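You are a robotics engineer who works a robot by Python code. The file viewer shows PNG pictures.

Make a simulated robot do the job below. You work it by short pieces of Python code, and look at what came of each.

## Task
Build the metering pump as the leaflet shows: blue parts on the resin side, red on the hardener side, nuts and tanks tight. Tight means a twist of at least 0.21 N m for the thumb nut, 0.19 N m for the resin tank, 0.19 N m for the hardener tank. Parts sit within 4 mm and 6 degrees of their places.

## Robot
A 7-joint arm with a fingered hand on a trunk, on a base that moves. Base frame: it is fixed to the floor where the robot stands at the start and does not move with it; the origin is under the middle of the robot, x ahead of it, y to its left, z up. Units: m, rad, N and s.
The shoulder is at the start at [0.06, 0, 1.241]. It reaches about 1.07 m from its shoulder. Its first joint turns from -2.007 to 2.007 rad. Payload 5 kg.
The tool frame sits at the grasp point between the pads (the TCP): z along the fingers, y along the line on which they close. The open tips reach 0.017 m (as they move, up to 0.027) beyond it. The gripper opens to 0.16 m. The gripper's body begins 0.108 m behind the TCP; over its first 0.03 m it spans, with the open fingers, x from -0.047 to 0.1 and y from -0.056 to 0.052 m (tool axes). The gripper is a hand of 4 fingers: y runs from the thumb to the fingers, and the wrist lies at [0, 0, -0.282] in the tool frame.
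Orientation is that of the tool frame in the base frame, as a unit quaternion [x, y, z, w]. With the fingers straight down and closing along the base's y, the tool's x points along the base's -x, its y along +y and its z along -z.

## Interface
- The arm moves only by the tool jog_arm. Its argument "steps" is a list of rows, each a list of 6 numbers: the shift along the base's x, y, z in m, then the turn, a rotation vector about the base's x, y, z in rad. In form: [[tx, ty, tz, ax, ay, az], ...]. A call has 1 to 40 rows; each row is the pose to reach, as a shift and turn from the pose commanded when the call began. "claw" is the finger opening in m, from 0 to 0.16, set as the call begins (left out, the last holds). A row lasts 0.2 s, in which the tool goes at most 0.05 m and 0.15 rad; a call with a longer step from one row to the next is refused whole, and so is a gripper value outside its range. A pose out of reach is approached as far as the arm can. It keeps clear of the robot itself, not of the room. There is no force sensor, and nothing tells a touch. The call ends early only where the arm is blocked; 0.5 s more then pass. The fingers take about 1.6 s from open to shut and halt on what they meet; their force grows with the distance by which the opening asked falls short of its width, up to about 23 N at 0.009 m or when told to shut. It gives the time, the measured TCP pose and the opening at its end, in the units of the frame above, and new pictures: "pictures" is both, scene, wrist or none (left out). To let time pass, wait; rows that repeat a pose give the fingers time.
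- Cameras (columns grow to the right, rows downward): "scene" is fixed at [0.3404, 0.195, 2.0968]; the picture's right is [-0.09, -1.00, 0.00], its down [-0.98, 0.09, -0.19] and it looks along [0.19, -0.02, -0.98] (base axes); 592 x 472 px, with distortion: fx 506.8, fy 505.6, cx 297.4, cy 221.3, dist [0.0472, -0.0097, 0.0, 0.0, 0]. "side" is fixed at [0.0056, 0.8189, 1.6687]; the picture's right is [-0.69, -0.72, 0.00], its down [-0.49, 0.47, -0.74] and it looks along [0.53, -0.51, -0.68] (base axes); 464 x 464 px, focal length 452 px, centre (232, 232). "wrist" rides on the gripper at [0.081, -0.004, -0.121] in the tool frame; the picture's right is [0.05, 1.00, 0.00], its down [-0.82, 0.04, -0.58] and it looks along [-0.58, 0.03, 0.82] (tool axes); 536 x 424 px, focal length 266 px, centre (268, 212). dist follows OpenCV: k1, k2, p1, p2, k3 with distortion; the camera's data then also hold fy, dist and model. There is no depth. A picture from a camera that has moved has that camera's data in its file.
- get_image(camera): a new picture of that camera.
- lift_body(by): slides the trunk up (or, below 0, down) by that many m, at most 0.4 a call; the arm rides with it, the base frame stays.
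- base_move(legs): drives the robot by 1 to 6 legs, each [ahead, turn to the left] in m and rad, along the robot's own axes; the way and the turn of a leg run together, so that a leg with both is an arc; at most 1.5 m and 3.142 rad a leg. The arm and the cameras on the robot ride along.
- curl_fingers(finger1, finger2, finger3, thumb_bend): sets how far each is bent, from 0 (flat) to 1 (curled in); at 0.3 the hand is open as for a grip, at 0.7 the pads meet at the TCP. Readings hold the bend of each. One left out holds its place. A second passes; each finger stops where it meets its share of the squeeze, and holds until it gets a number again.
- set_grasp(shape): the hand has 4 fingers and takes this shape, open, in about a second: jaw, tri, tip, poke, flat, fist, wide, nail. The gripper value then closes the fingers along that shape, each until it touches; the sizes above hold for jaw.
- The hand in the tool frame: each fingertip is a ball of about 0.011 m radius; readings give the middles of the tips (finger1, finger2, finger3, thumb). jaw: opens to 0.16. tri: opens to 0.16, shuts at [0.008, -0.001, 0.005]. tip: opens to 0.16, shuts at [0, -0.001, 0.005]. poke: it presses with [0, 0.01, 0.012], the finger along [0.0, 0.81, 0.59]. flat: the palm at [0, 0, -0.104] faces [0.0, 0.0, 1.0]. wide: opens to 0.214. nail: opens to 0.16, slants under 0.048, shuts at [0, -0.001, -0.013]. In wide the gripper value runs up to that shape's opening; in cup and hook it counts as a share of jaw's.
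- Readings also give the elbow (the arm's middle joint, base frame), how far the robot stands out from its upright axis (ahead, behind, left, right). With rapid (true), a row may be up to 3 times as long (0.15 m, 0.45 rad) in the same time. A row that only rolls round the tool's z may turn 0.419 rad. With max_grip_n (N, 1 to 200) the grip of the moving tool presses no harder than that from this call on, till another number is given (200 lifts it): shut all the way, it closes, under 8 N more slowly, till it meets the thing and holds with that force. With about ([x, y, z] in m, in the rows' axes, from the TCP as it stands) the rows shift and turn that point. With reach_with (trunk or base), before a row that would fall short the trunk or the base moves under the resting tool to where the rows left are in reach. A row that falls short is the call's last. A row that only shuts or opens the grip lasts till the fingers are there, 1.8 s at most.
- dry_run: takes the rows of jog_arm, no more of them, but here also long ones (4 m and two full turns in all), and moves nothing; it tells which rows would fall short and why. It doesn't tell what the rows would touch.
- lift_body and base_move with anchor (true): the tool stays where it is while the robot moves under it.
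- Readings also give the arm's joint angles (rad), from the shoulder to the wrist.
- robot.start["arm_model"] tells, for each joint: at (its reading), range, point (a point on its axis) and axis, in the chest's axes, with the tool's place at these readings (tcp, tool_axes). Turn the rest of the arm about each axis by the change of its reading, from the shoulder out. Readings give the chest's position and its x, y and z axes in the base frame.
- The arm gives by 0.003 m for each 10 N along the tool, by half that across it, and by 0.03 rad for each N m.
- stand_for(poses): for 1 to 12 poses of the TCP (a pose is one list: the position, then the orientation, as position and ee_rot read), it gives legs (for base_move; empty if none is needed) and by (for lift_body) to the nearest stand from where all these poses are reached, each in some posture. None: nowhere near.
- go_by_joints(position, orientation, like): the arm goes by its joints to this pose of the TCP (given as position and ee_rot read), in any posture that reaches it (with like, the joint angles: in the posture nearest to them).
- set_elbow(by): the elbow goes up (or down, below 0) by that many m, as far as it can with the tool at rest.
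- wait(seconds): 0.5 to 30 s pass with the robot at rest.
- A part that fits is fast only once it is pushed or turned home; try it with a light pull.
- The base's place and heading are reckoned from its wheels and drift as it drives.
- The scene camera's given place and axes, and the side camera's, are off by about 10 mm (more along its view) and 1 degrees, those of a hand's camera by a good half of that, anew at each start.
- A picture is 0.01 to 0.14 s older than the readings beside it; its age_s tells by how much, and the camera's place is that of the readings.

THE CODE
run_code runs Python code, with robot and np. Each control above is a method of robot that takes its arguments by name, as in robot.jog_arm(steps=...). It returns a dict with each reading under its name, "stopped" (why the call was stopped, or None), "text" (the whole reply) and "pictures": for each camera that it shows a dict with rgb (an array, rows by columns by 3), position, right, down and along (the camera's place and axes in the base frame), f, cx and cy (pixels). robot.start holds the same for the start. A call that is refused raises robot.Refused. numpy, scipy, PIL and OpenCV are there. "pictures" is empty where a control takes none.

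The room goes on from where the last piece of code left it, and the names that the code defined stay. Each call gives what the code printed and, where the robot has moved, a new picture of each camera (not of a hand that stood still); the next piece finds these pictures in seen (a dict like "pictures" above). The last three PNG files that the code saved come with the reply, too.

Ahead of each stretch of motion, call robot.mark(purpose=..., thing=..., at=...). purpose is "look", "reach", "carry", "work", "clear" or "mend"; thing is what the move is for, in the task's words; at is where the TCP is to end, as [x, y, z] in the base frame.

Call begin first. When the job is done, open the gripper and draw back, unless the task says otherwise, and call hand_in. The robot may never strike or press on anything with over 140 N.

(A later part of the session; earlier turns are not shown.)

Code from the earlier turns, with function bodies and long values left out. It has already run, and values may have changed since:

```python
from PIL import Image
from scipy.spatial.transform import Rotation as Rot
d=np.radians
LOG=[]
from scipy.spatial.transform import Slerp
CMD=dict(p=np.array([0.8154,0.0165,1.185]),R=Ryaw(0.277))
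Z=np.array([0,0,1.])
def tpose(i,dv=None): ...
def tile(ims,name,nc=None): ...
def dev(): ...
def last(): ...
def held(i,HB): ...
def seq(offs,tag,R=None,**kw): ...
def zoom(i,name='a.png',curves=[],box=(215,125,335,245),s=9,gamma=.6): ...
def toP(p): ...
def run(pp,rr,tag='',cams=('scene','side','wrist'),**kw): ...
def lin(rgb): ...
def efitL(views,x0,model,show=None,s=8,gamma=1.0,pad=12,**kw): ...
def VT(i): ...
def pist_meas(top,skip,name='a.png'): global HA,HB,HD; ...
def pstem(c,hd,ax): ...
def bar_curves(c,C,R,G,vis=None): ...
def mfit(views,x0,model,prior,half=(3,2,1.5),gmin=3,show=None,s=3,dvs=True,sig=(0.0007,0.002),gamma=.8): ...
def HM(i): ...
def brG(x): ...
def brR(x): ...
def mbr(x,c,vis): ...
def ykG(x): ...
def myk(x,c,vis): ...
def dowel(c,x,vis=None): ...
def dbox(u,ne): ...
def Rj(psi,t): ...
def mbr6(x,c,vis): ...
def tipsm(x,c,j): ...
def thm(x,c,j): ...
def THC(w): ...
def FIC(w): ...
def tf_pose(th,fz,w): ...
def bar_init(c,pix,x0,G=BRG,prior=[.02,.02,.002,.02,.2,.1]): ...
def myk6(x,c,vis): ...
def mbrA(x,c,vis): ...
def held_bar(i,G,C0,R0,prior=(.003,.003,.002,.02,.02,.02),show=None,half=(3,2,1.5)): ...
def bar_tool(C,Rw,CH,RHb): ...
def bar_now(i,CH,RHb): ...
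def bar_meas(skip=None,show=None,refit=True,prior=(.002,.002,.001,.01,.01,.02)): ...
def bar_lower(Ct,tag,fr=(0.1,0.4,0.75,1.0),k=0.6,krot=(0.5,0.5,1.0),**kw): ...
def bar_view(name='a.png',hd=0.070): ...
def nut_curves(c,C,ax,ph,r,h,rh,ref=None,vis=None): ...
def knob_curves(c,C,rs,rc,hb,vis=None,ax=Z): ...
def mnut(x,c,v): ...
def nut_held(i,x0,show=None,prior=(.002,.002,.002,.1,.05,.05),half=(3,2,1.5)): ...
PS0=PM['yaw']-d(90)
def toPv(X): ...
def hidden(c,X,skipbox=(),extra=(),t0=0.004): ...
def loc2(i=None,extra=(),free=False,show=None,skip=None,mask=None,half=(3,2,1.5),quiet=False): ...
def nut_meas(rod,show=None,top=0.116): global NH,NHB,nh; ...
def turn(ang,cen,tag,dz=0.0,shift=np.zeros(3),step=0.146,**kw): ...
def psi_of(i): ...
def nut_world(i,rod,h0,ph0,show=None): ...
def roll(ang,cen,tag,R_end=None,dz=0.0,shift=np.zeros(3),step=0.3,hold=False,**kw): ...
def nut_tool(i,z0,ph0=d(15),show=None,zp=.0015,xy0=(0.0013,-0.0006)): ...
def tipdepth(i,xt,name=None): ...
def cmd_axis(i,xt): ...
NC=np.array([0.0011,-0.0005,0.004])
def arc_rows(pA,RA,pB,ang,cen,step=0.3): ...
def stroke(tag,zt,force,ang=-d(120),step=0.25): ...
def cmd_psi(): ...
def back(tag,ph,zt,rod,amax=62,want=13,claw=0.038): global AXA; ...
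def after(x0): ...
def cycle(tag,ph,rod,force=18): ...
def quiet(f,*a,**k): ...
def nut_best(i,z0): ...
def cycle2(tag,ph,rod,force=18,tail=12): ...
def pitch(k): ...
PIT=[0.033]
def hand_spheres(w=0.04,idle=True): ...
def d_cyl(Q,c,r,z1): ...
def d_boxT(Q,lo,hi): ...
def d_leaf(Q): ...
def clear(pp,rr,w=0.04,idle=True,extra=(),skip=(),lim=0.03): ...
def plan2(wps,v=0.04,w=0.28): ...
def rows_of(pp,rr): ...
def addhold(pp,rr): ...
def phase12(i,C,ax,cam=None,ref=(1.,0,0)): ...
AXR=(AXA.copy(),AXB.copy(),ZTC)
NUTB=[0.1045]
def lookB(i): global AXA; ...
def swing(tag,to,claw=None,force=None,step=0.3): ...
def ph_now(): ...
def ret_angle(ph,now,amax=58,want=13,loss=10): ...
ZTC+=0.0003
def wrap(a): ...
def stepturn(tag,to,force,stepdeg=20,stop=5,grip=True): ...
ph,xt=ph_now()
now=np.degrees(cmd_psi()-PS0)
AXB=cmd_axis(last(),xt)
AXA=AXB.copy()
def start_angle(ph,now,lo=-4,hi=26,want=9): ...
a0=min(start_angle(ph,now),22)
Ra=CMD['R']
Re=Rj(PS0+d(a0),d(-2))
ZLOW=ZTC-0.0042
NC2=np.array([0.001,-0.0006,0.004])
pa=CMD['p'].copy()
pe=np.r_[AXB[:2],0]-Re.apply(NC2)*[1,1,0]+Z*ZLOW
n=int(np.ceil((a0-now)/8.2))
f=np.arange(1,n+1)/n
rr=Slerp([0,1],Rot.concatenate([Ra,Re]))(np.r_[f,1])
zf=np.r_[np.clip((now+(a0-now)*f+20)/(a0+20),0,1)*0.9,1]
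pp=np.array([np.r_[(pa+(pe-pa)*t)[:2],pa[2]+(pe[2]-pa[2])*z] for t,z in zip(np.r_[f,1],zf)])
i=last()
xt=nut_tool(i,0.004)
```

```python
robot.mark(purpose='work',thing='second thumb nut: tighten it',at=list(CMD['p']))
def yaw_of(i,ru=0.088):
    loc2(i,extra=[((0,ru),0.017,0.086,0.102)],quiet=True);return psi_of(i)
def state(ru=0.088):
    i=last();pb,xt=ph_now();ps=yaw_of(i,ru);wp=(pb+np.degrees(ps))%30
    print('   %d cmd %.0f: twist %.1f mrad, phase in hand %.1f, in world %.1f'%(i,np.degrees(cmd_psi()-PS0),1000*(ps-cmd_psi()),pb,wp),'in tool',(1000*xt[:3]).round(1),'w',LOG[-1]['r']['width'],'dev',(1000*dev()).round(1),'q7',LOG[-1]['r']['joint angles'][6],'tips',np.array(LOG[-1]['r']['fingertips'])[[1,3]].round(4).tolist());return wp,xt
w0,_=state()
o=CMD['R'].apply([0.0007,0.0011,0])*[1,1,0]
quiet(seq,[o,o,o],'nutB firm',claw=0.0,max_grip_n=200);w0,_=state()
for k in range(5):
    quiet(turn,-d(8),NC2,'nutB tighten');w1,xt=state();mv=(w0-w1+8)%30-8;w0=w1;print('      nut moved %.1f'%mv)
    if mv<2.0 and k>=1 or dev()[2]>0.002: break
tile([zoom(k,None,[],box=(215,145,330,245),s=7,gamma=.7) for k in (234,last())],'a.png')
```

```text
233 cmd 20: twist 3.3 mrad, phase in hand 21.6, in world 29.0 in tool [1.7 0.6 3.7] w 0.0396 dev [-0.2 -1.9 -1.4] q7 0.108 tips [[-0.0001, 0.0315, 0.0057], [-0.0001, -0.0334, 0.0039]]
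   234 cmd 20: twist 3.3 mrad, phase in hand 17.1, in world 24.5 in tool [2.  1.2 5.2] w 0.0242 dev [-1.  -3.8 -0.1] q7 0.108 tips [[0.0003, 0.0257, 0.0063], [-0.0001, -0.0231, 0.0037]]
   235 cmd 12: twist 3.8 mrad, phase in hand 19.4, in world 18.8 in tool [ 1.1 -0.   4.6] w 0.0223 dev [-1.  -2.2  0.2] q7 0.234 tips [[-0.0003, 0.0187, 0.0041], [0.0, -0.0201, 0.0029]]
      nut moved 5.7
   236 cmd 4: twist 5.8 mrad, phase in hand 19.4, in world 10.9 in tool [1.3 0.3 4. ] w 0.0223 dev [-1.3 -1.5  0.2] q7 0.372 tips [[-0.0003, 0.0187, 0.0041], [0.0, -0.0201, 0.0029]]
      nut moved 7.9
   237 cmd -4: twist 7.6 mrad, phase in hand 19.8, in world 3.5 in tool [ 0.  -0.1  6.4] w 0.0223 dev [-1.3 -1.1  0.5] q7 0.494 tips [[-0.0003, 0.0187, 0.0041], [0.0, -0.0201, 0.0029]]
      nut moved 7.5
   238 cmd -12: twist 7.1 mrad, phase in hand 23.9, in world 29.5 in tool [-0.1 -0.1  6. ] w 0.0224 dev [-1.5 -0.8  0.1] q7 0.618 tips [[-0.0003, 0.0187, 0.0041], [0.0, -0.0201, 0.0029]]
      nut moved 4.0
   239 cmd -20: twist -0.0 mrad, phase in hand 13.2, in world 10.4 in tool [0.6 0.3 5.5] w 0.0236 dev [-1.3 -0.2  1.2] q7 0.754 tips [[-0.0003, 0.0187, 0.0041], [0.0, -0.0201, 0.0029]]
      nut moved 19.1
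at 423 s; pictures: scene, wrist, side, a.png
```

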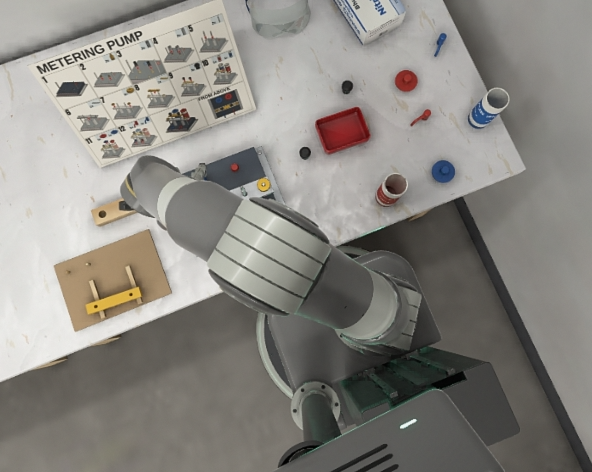

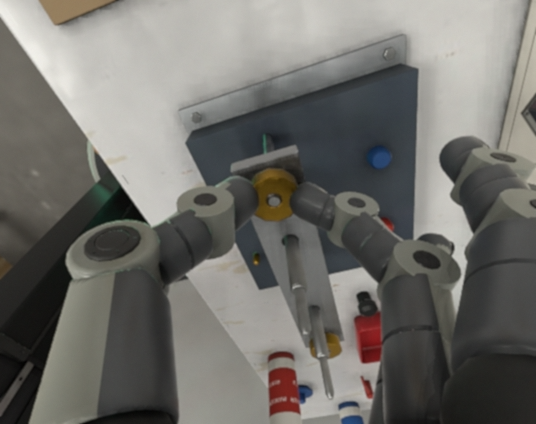

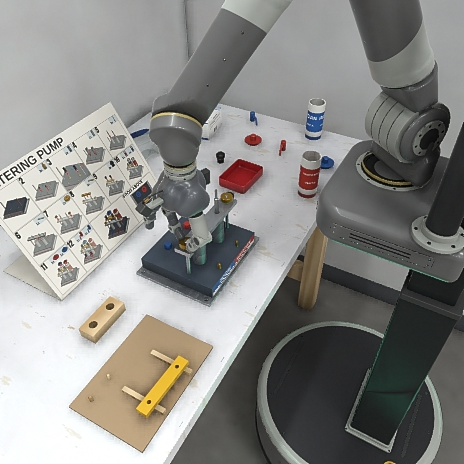

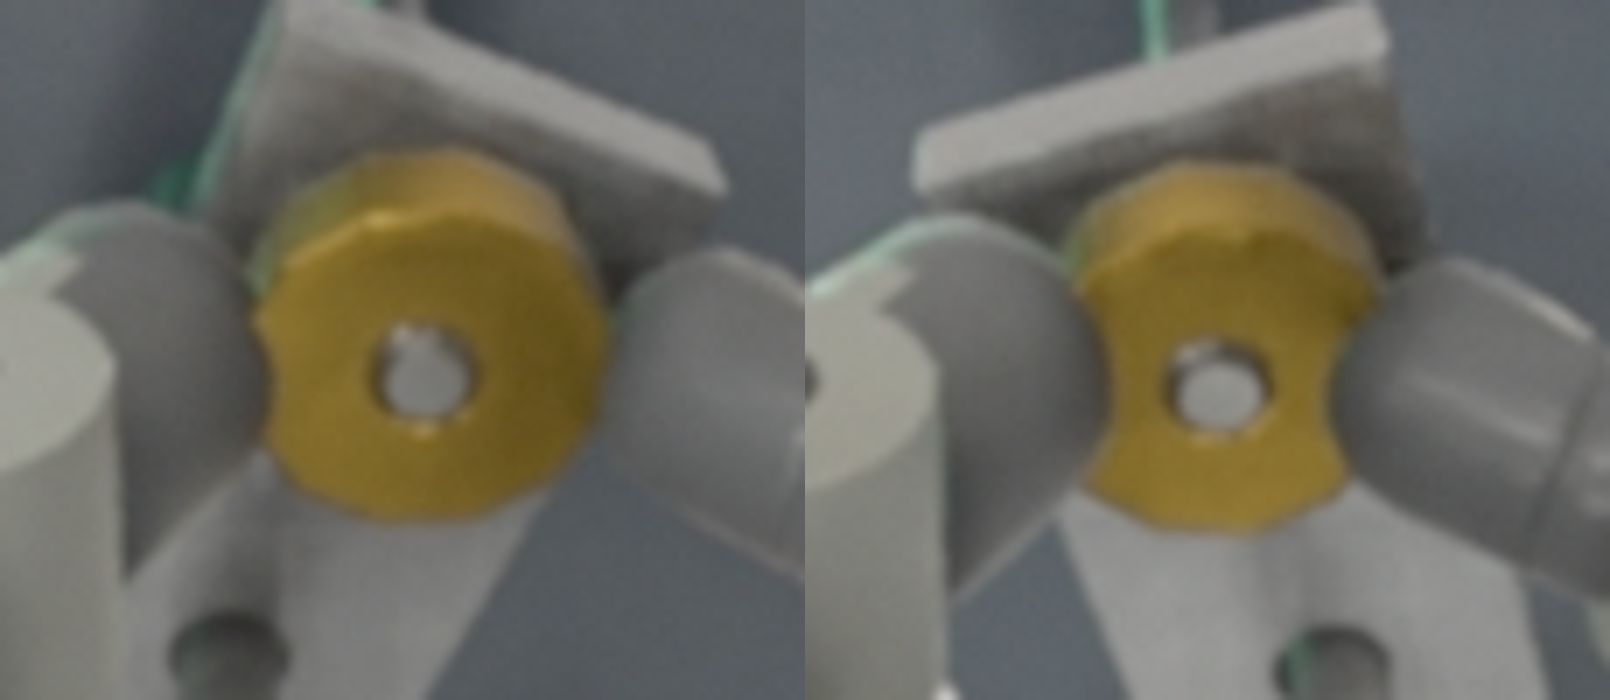

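```python
quiet(seq,[Z*0,Z*0,Z*0,Z*0],'nutB open',claw=0.04);w1,xt=state()
tile([zoom(k,None,[],box=(225,150,320,240),s=6,gamma=.7) for k in (235,236,237,238,239,last())],'a.png',3)
for k in range(226,232):
    pb=phase12(k,*(lambda y:(y[:3],[y[4],y[5],-1]))(quiet(nut_tool,k,0.007)));ps=yaw_of(k);cps=np.arctan2(*LOG[k]['cR'].apply([0,1,0])[[1,0]])-np.pi/2
    print(k,'cmd %.0f twist %.1f world phase %.1f amp %.2f'%(np.degrees(cps-PS0),1000*(ps-cps),(pb[0]+np.degrees(ps))%30,pb[1]),LOG[k]['r']['fingertips'][1],LOG[k]['r']['fingertips'][3])
```

```text
240 cmd -20: twist 0.6 mrad, phase in hand 10.9, in world 8.2 in tool [ 1.  -1.3  3.8] w 0.04 dev [ 0.7 -0.5 -0.2] q7 0.75 tips [[-0.0006, 0.03, 0.0059], [0.0002, -0.0313, 0.0044]]
226 cmd 58 twist -3.9 world phase 30.0 amp 0.19 [-0.0002, 0.0215, 0.0062] [-0.0003, -0.0241, 0.0036]
227 cmd 38 twist 0.4 world phase 12.8 amp 0.15 [-0.0002, 0.0215, 0.0062] [-0.0003, -0.0241, 0.0036]
228 cmd 18 twist 3.2 world phase 21.1 amp 0.26 [-0.0002, 0.0215, 0.0062] [-0.0003, -0.0241, 0.0036]
229 cmd -2 twist 0.7 world phase 5.2 amp 0.18 [-0.0002, 0.0215, 0.0062] [-0.0003, -0.0241, 0.0036]
230 cmd -22 twist 2.6 world phase 19.9 amp 0.17 [0.0007, 0.0203, 0.0056] [-0.0003, -0.0232, 0.0032]
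231 cmd -42 twist 4.2 world phase 25.1 amp 0.18 [0.0, 0.0141, 0.0039] [0.0, -0.0155, 0.0013]
at 424 s; pictures: scene, wrist, side, a.png
```

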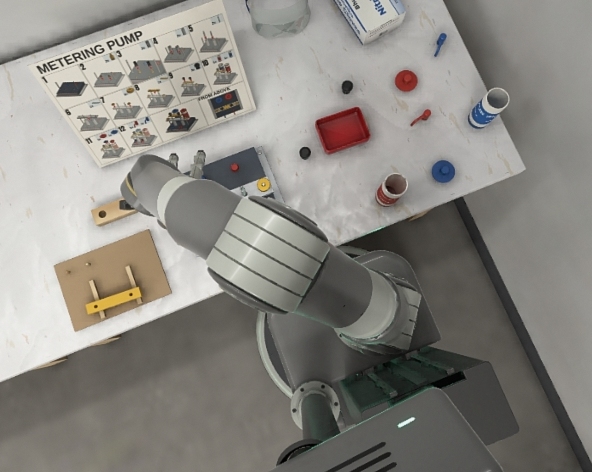

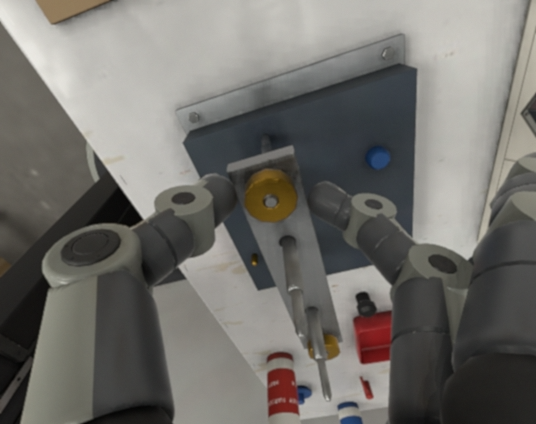

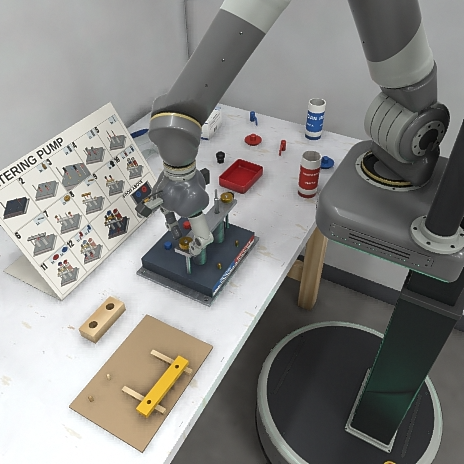

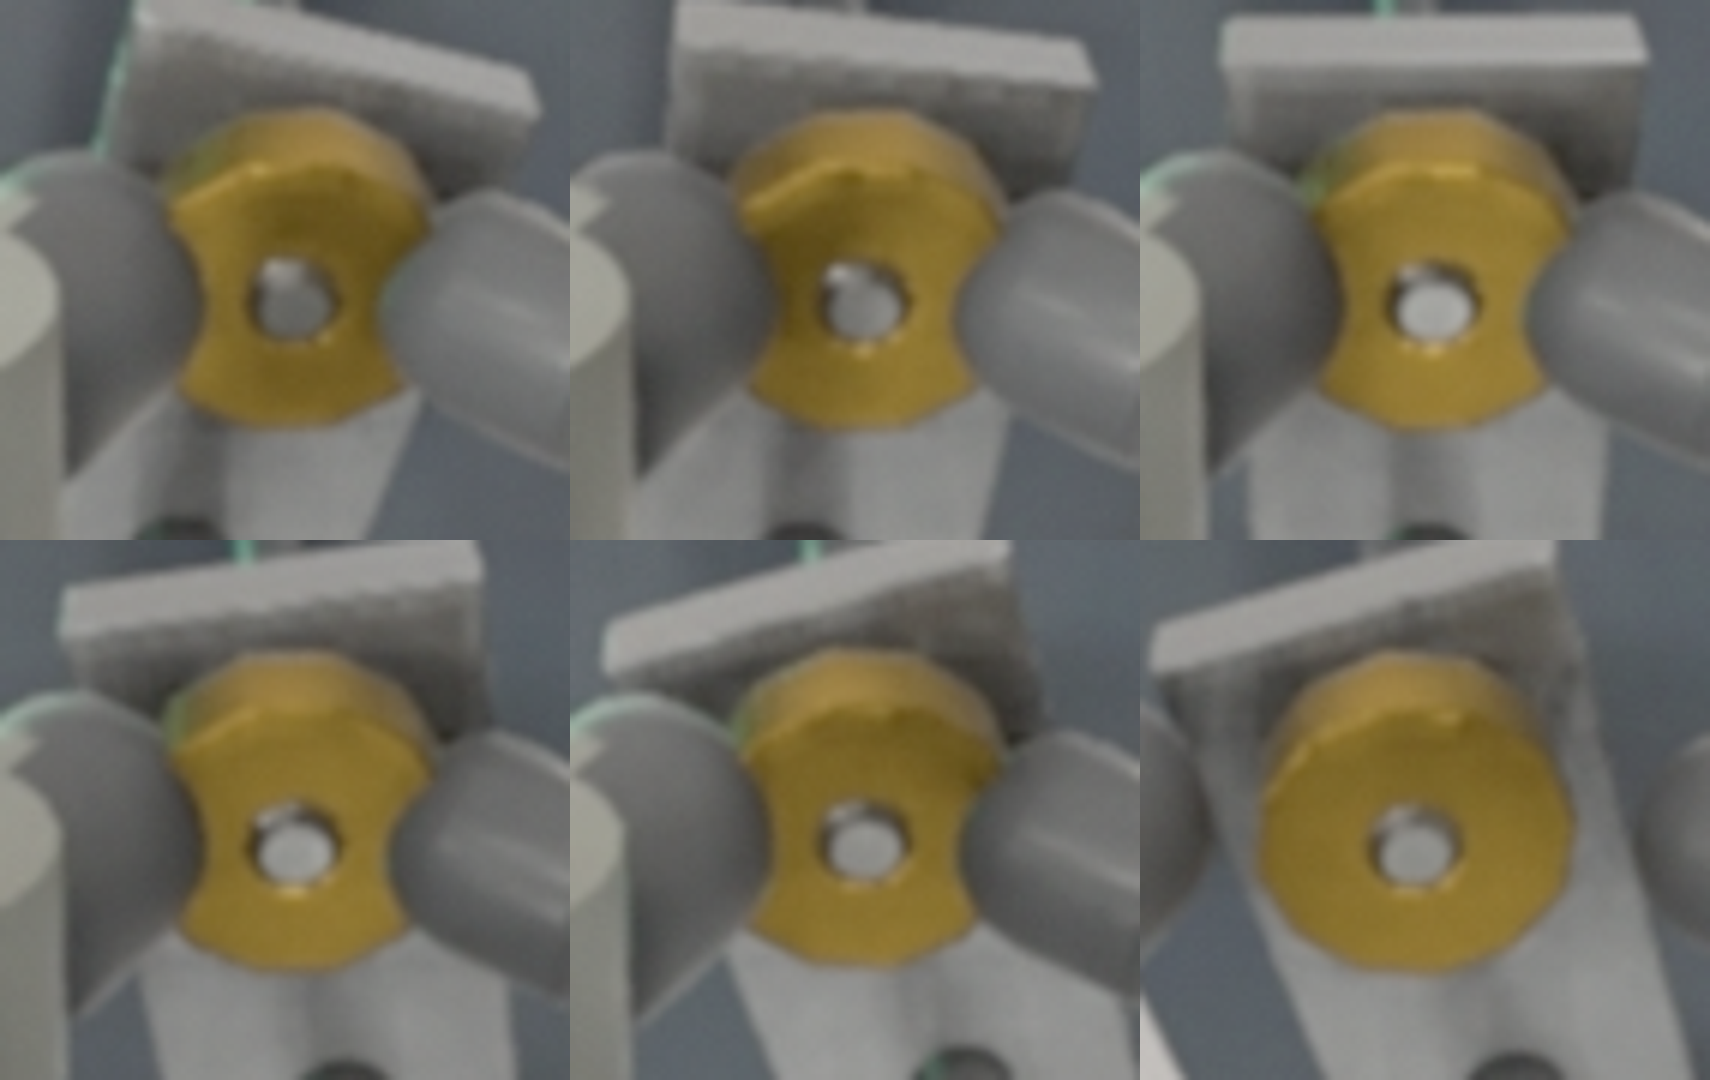

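```python
for k in (189,213,225,233,237,238,239,240):
    PIT[0]=0.002;pitch(k)
tile([Image.fromarray(LOG[k]['pics']['side']['rgb']).crop((170,185,245,280)).resize((600,760),Image.BICUBIC) for k in (189,225,233)],'a.png',3)
tile([zoom(k,None,[],box=(215,130,375,410),s=4,gamma=.7) for k in (238,239,240)],'b.png',3)
```

```text
189 nutB 2 back bridge [-1.2  0.3 85.3] [ 0.0419 -0.0202  0.0097]
213 nutB 10 back bridge [-1.4  1.9 89.2] [-0.0501 -0.0096 -0.0107]
225 nutB 13 back bridge [-1.3  2.3 87.1] [ 0.0081  0.0072 -0.0017]
233 nutB low bridge [-1.9  3.3 88.7] [ 0.0351 -0.0363  0.0179]
237 nutB tighten bridge [-0.5  2.  86.5] [ 0.0019 -0.0124  0.0025]
238 nutB tighten bridge [-0.   1.7 86.5] [0.0046 0.0032 0.0019]
239 nutB tighten bridge [-0.5  1.6 86.2] [-0.0023  0.0054  0.0089]
240 nutB open bridge [-0.6  1.8 86.2] [-0.0002  0.0028  0.0109]
at 424 s; pictures: a.png, b.png
```

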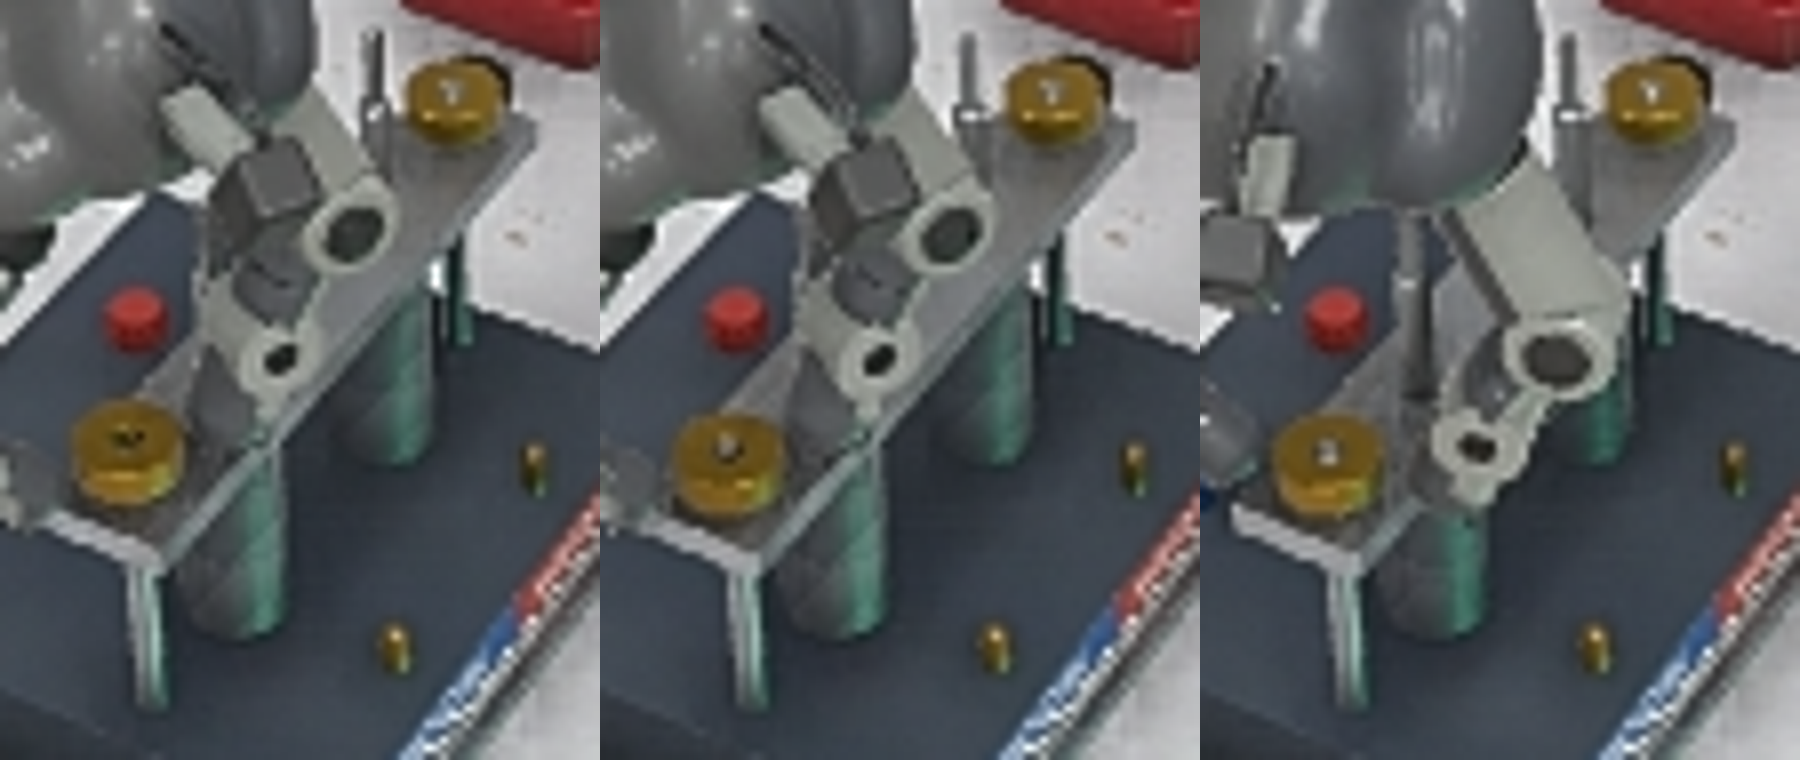

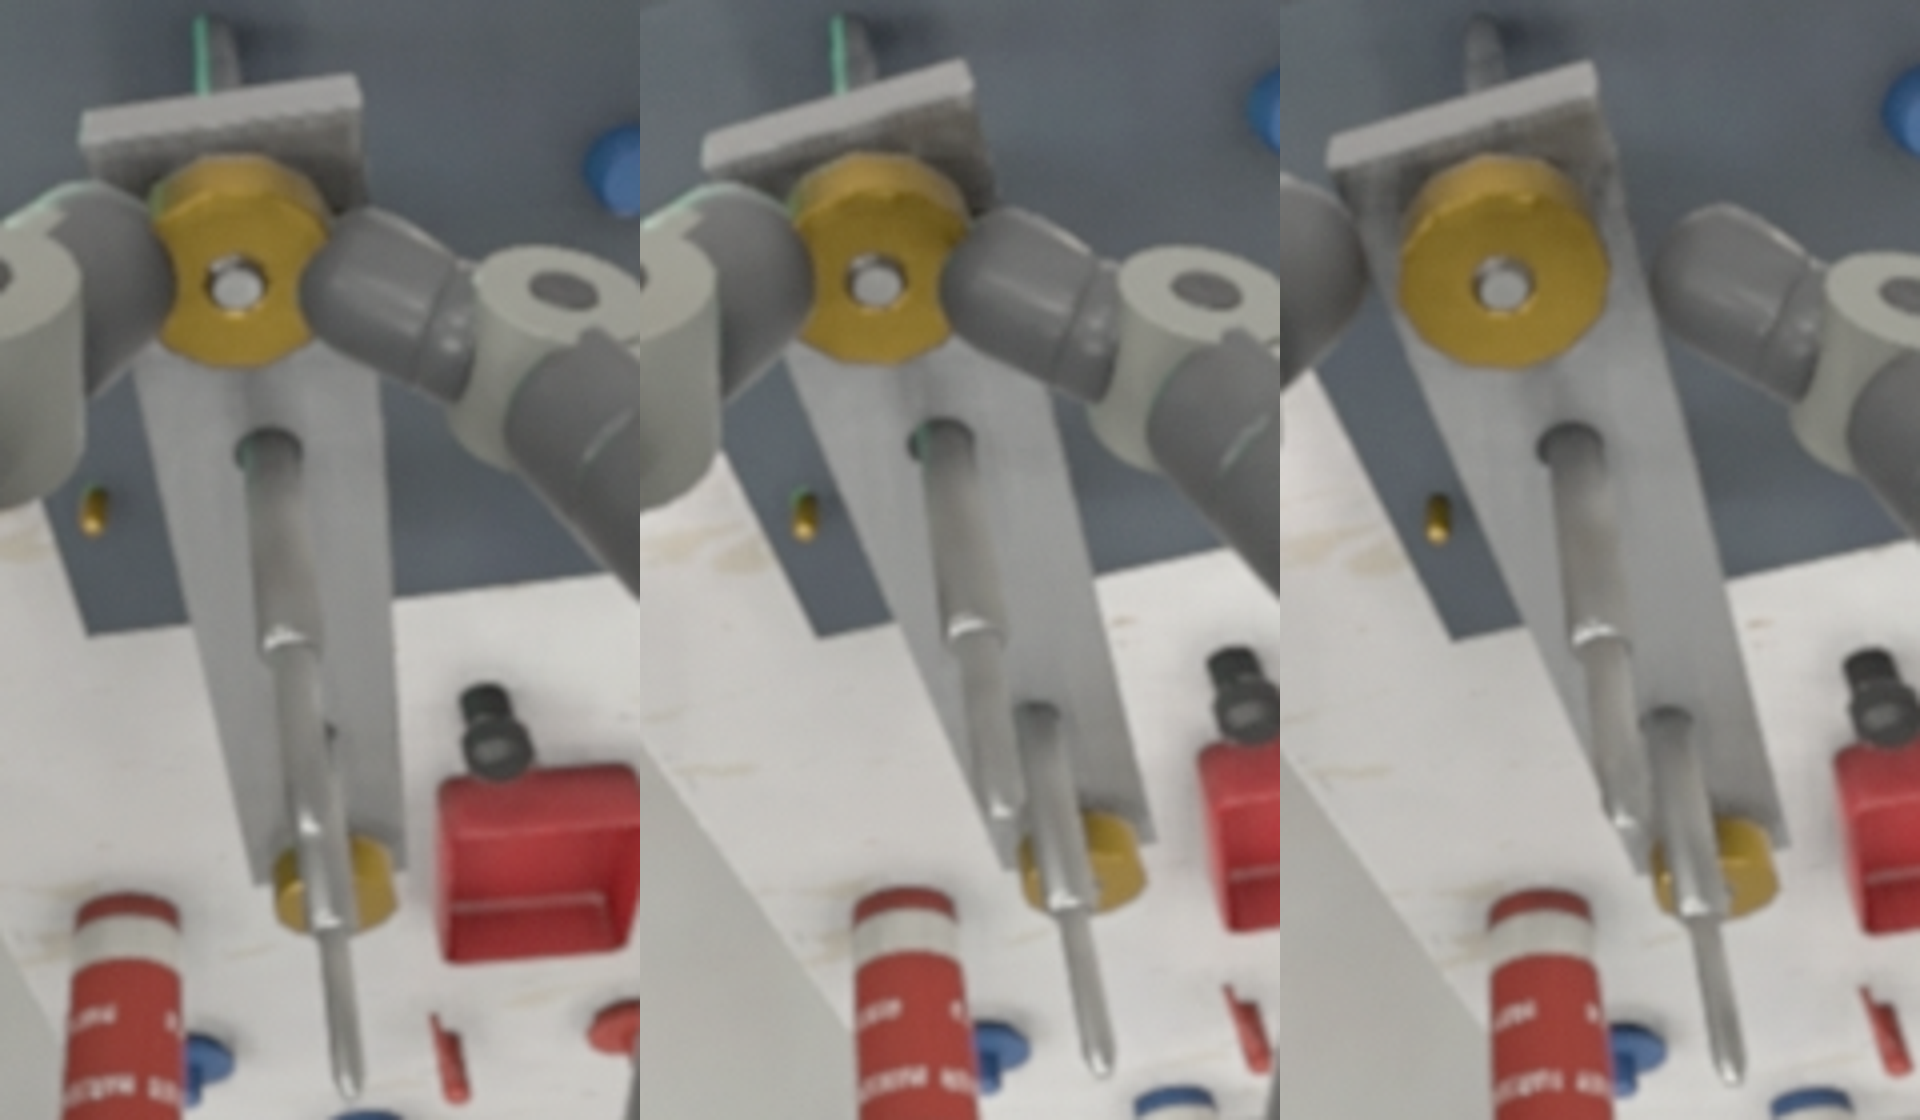

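```python
AXB=cmd_axis(240,xt);ph=10.9;now=np.degrees(cmd_psi()-PS0);a0=start_angle(ph,now,lo=25,hi=55,want=13);print(a0)
ZMID=ZLOW+0.002
def goto_angle(tag,a0,z,axis,claw=None,rise=0.002):
    now=np.degrees(cmd_psi()-PS0);Ra=CMD['R'];pp,rr=arc_rows(CMD['p']+Ra.apply(NC2),Ra,np.r_[axis[:2],z+Ra.apply(NC2)[2]],d(a0-now),NC2,0.3);pp=np.array(pp)
    if len(pp)>2: pp[:-1,2]=np.maximum(pp[:-1,2],z+rise)
    pp=list(pp);kw={}
    if claw: pp=[CMD['p']]*3+pp;rr=[Ra]*3+rr;kw['claw']=claw
    return quiet(run,np.array(pp),Rot.concatenate(rr),tag,rapid=True,**kw)
goto_angle('nutB back',a0,ZMID,AXB);w0,xt=state();print('tcp h',toP(tpose(last())[0])[2])
def firm(tag,xt,to,ru,stepdeg=10,force=200):
    o=CMD['R'].apply([xt[0]-0.001,xt[1]+0.0006,0])*[1,1,0]
    quiet(seq,[o,o,o,o],tag+' firm',claw=0.0,max_grip_n=force);w0,_=state(ru);still=0;z0=dev()[2]
    while np.degrees(cmd_psi()-PS0)>to+1:
        quiet(turn,-d(stepdeg),NC2,tag+' tighten',step=0.2);w1,xt=state(ru);mv=(w0-w1+5)%30-5;w0=w1;print('      nut moved %.1f'%mv)
        still=still+1 if mv<0.3*stepdeg else 0
        if still>=2 or dev()[2]>0.0028 or LOG[-1]['r']['width']<0.0205: break
i0=last();firm('nutB',xt,-45,0.088)
tile([zoom(k,None,[],box=(225,150,320,240),s=5,gamma=.7) for k in range(i0,last()+1)],'a.png',4)
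```

```text
38.07068401041864
   241 cmd 38: twist 4.1 mrad, phase in hand 11.6, in world 6.9 in tool [ 0.2 -0.8  5.6] w 0.04 dev [ 0.3 -1.  -1.1] q7 -0.175 tips [[-0.0006, 0.03, 0.0059], [0.0002, -0.0313, 0.0044]]
tcp h 0.10617602274844462
   242 cmd 38: twist 2.0 mrad, phase in hand 7.0, in world 2.2 in tool [ 0.8 -2.7  6.4] w 0.0167 dev [ 1.3  1.  -0.3] q7 -0.176 tips [[0.0006, 0.0158, 0.0072], [-0.0002, -0.0228, 0.0031]]
   243 cmd 28: twist 12.1 mrad, phase in hand 9.2, in world 25.0 in tool [ 1.  -2.7  6. ] w 0.0167 dev [ 1.5  0.7 -0.3] q7 -0.014 tips [[0.0006, 0.0158, 0.0072], [-0.0002, -0.0228, 0.0031]]
      nut moved 7.2
at 430 s; pictures: scene, wrist, side, a.png
```

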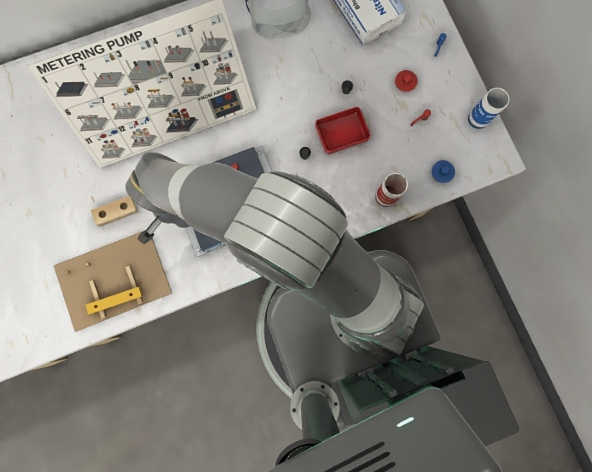

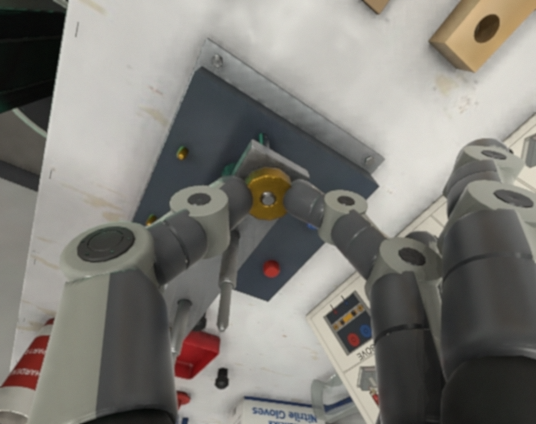

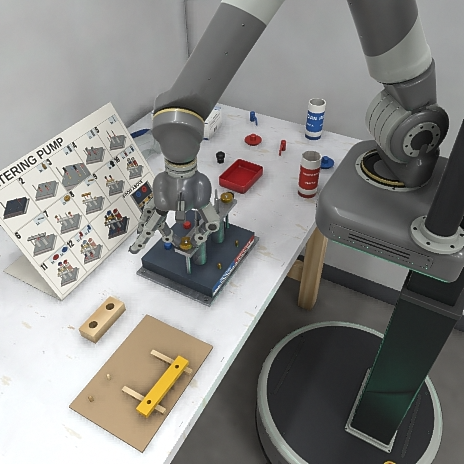

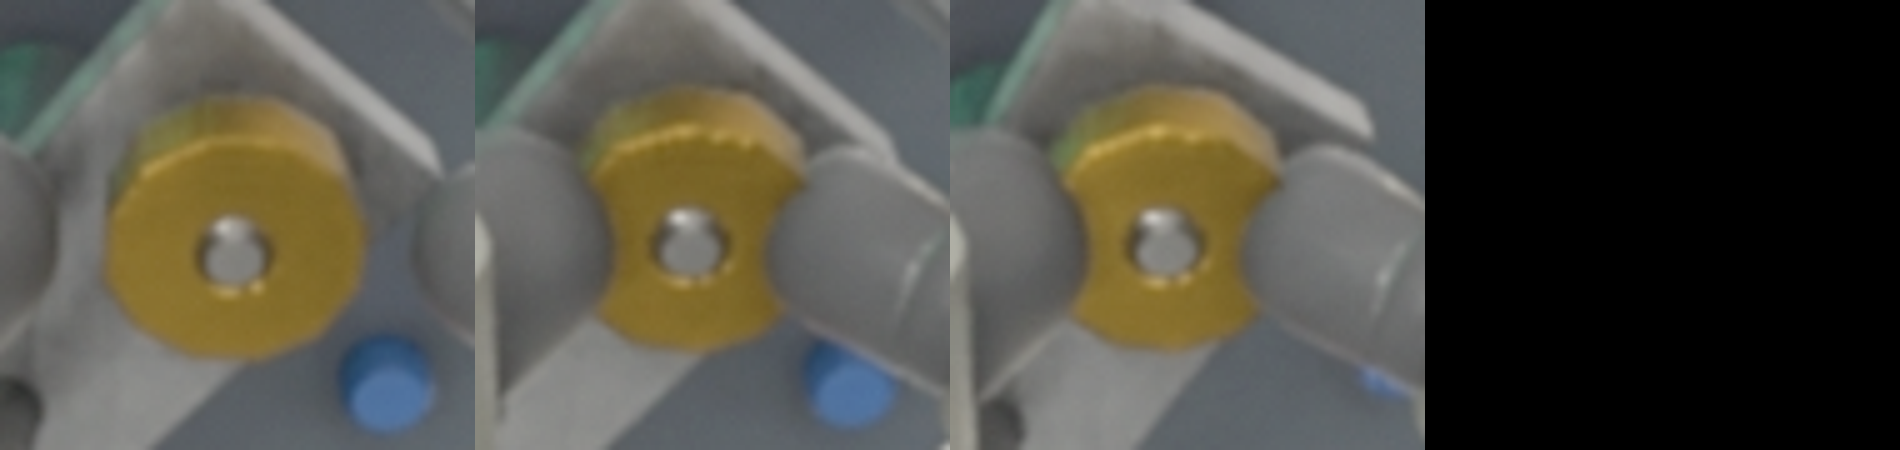

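```python
import inspect
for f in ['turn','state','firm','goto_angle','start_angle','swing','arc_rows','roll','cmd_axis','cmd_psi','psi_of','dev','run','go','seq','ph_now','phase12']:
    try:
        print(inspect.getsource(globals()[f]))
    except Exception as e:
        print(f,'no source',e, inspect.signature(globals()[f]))
print(len(LOG), NC, NC2, AXA, AXB, ZTC, ZLOW, ZMID, AXR)
print(last()['text'])
```

```text
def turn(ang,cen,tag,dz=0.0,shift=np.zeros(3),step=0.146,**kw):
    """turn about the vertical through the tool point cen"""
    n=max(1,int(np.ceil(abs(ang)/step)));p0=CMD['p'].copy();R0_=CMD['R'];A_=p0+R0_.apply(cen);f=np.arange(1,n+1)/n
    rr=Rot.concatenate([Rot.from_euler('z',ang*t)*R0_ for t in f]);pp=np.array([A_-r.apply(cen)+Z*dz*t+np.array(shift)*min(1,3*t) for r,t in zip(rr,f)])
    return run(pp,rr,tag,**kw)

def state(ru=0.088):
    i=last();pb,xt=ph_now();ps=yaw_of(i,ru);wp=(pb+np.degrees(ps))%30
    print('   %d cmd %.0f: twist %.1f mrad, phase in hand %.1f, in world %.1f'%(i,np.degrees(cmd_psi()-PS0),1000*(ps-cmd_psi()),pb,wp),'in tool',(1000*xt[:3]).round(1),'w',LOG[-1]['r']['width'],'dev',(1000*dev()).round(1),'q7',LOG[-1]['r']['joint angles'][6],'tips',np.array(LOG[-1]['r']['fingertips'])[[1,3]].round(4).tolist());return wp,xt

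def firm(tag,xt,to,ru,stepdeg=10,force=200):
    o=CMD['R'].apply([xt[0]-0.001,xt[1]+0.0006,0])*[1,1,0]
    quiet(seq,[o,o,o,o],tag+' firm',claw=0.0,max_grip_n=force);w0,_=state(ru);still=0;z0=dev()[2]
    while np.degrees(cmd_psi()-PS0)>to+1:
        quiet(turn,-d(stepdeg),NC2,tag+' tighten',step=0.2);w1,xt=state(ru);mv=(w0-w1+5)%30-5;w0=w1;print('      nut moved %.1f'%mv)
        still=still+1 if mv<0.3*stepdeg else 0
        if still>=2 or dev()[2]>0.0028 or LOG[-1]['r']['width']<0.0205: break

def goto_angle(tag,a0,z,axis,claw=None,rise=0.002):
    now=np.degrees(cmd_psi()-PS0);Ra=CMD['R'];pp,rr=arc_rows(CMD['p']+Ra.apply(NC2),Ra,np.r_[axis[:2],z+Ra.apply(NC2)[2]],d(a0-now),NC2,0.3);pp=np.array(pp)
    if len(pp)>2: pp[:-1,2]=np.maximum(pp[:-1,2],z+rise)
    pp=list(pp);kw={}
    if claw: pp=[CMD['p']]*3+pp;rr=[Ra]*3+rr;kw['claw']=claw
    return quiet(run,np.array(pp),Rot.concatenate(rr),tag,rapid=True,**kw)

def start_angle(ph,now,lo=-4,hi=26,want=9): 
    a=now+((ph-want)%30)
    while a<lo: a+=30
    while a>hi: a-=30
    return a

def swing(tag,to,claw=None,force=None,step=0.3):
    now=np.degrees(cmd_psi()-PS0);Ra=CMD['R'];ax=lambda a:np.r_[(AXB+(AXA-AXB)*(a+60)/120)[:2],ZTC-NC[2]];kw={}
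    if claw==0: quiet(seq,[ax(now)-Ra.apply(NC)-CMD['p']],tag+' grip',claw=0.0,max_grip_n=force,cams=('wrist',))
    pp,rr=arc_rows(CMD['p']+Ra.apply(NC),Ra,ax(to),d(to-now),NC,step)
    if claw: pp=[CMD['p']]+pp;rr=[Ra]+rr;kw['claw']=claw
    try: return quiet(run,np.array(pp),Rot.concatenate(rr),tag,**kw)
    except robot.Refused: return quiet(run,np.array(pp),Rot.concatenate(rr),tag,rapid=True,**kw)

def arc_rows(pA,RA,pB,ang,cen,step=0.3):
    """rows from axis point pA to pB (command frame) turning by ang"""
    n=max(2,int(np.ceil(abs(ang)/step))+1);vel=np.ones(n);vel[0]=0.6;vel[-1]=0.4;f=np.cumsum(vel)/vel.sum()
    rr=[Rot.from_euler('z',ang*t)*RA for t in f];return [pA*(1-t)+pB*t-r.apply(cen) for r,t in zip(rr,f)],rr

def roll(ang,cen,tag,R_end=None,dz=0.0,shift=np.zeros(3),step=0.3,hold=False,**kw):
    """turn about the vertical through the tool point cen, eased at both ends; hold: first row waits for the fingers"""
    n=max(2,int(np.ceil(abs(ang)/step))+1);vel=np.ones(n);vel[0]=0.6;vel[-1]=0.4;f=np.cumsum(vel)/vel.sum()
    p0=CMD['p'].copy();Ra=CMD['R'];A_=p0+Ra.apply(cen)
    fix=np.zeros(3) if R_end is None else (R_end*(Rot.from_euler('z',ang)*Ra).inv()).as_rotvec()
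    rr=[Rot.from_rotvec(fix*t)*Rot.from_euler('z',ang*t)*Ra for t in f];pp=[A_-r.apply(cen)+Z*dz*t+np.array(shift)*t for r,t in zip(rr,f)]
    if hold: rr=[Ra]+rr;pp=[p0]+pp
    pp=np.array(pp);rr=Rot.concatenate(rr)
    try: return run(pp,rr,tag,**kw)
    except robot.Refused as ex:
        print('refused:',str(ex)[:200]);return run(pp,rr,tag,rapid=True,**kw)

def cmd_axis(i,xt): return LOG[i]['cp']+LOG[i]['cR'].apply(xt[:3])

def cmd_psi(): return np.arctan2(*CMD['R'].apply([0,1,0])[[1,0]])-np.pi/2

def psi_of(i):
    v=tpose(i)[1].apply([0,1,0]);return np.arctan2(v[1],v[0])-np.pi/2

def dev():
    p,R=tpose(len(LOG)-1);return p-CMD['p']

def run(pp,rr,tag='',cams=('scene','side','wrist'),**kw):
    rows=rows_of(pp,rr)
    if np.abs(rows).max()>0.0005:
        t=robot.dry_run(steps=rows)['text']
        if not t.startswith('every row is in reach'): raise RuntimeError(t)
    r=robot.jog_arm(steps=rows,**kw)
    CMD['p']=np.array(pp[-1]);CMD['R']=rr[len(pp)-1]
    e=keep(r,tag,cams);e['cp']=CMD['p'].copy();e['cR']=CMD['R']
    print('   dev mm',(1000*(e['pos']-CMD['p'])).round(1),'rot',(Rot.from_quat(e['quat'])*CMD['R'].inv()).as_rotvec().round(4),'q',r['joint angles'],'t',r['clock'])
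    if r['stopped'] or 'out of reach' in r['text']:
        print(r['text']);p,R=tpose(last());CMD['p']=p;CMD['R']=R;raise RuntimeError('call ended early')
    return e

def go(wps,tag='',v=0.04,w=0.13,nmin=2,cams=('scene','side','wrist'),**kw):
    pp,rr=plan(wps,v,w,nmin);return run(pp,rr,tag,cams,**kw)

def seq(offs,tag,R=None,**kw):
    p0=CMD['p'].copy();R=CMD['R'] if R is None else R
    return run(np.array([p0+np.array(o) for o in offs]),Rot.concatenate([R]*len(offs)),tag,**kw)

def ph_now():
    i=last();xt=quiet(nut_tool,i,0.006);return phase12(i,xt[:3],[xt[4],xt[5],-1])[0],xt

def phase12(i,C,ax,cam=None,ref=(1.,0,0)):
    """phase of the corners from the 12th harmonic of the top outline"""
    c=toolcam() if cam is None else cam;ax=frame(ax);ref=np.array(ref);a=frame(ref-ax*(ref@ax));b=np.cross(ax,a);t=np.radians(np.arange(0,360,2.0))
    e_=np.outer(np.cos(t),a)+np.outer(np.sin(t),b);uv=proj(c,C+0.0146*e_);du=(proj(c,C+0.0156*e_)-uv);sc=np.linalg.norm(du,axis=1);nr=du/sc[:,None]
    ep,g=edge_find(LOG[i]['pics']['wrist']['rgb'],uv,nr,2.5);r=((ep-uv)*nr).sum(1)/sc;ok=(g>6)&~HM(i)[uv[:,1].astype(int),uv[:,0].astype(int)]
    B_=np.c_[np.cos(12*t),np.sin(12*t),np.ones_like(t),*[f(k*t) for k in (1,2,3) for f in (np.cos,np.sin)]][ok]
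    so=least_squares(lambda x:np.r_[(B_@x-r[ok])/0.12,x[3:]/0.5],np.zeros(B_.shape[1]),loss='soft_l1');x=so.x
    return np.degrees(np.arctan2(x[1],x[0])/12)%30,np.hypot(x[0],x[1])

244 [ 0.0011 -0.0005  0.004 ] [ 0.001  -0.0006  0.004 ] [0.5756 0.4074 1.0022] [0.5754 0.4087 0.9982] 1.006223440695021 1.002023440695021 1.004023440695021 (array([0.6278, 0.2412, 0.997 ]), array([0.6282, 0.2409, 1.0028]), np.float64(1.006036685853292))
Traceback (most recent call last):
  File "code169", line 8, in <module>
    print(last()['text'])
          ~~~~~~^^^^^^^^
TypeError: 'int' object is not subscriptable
at 430 s; pictures: none, as the robot has not moved
```

```python
print(LOG[-1]['r']['text'])
state(0.088)
from PIL import Image
a=LOG[-1]['pics']['wrist']['rgb'];Image.fromarray(a).resize((1072,848),Image.LANCZOS).save('w.png')
a=LOG[-1]['pics']['side']['rgb'];Image.fromarray(a).resize((928,928),Image.LANCZOS).save('s.png')
for i in range(225,244):
    print(i,LOG[i].get('tag'),LOG[i]['r']['width'],LOG[i]['r']['clock'])
```

```text
clock: 429.5
position: [0.5793, 0.4088, 1.0041]
ee_rot: [0.376, 0.927, 0.019, 0.006]
width: 0.0167
shape: tip
bend: [0.19, 0.67, 0.27, 0.64]
fingertips: [[0.0301, 0.1022, 0.0025], [0.0006, 0.0158, 0.0072], [-0.0299, 0.0951, 0.0041], [-0.0002, -0.0228, 0.0031]]
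joint angles: [-0.71, 0.351, -0.031, 2.201, -0.15, 0.637, -0.014]
elbow: [0.4234, 0.1955, 1.5908]
joints allow a turn about the tool's z of: [4.712, -3.665]
trunk travel left (down, up): [-0.85, 0.14]
robot x, y, heading: [0.2707, 0.039, 0.275]
stands out: [0.511, 0.302, 0.366, 0.345]
chest position: [0.2704, 0.0394, 1.2412]
chest axes: [[0.9617, 0.2741, -0.0003], [-0.2741, 0.9617, -0.0004], [0.0002, 0.0005, 1.0]]
   243 cmd 28: twist 12.1 mrad, phase in hand 9.1, in world 24.9 in tool [ 1.  -2.7  6. ] w 0.0167 dev [ 1.5  0.7 -0.3] q7 -0.014 tips [[0.0006, 0.0158, 0.0072], [-0.0002, -0.0228, 0.0031]]
225 nutB 13 back 0.0388 407.6
226 nutB 13 grip 0.0249 409.1
227 nutB 13 step 0.0245 410.1
228 nutB 13 step 0.024 411.1
229 nutB 13 step 0.0237 412.8
230 nutB 13 step 0.0223 413.8
231 nutB 13 step 0.0188 414.7
232 nutB open 0.0277 415.3
233 nutB low 0.0396 418.4
234 nutB firm 0.0242 419.5
235 nutB tighten 0.0223 420.2
236 nutB tighten 0.0223 420.9
237 nutB tighten 0.0223 421.5
238 nutB tighten 0.0224 422.0
239 nutB tighten 0.0236 422.6
240 nutB open 0.04 424.5
241 nutB back 0.04 426.0
242 nutB firm 0.0167 428.9
243 nutB tighten 0.0167 429.5
at 430 s; pictures: w.png, s.png
```

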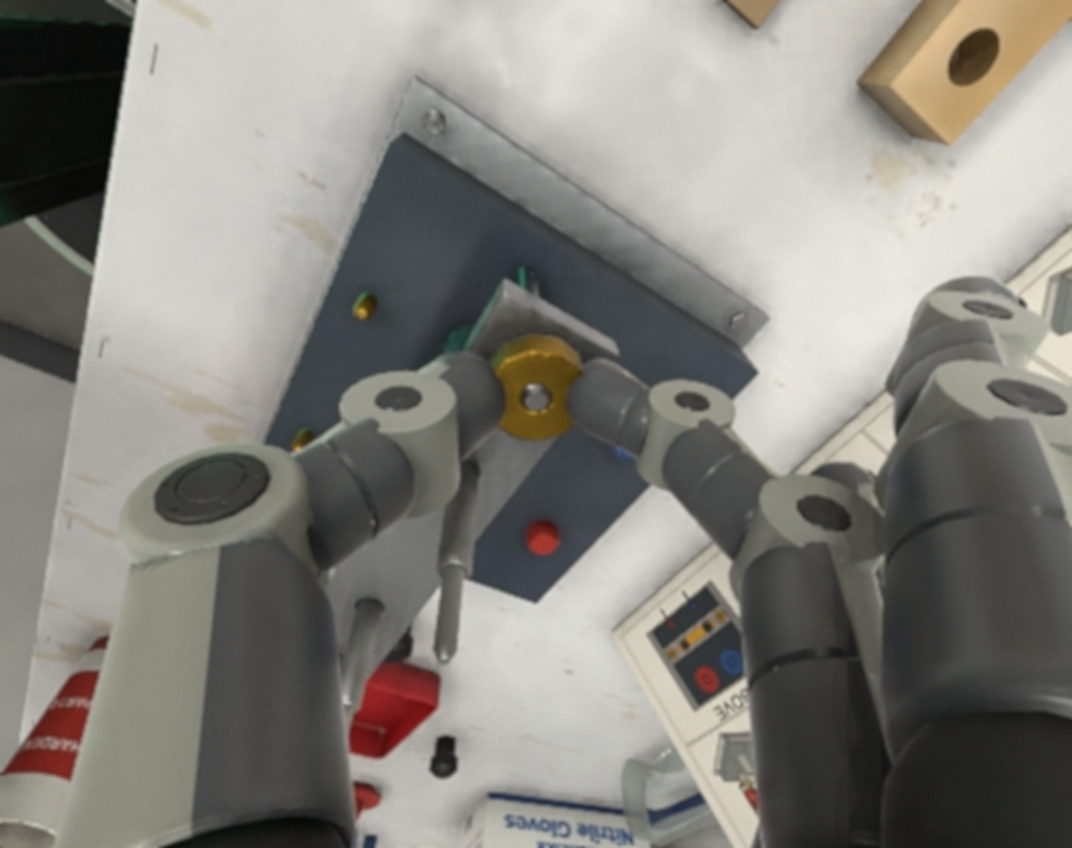

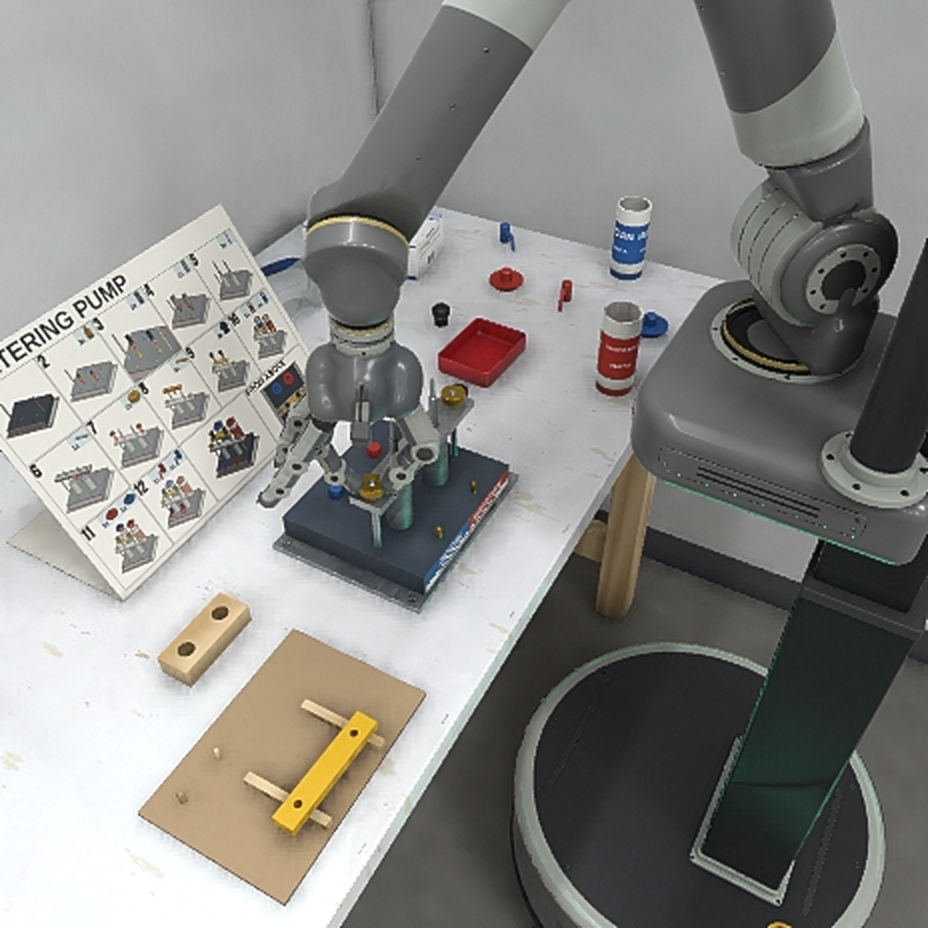

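```python
def steps_(tag,ru,to,stepdeg=10,nstill=2):
    w0,xt=quiet(state,ru);still=0
    while np.degrees(cmd_psi()-PS0)>to+1:
        quiet(turn,-d(stepdeg),NC2,tag+' tighten',step=0.2);w1,xt=state(ru);mv=(w0-w1+5)%30-5;w0=w1;print('      nut moved %.1f'%mv)
        still=still+1 if mv<0.3*stepdeg else 0
        if still>=nstill or dev()[2]>0.0028 or LOG[-1]['r']['width']<0.0135: break
steps_('nutB',0.088,-12)
a=LOG[-1]['pics']['wrist']['rgb'];Image.fromarray(a[112:312,168:368]).resize((800,800),Image.LANCZOS).save('w.png')
```

```text
244 cmd 18: twist 8.4 mrad, phase in hand 9.4, in world 15.0 in tool [ 0.9 -2.8  6. ] w 0.0167 dev [ 1.7  0.7 -0.3] q7 0.155 tips [[0.0006, 0.0158, 0.0072], [-0.0002, -0.0228, 0.0031]]
      nut moved 9.9
   245 cmd 8: twist 15.4 mrad, phase in hand 6.3, in world 2.3 in tool [ 0.9 -3.   6.2] w 0.0167 dev [ 2.1  0.6 -0. ] q7 0.304 tips [[0.0006, 0.0158, 0.0072], [-0.0002, -0.0228, 0.0031]]
      nut moved 12.7
   246 cmd -2: twist 16.1 mrad, phase in hand 9.2, in world 25.3 in tool [ 0.9 -2.8  6.1] w 0.0167 dev [2.1 0.5 0.1] q7 0.468 tips [[0.0006, 0.0158, 0.0072], [-0.0002, -0.0228, 0.0031]]
      nut moved 7.1
   247 cmd -12: twist 13.1 mrad, phase in hand 11.0, in world 16.9 in tool [ 1.1 -3.   6. ] w 0.0168 dev [ 2.   0.1 -0.1] q7 0.602 tips [[0.0006, 0.0158, 0.0072], [-0.0005, -0.0246, 0.0029]]
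      nut moved 8.4
at 432 s; pictures: scene, wrist, side, w.png
```

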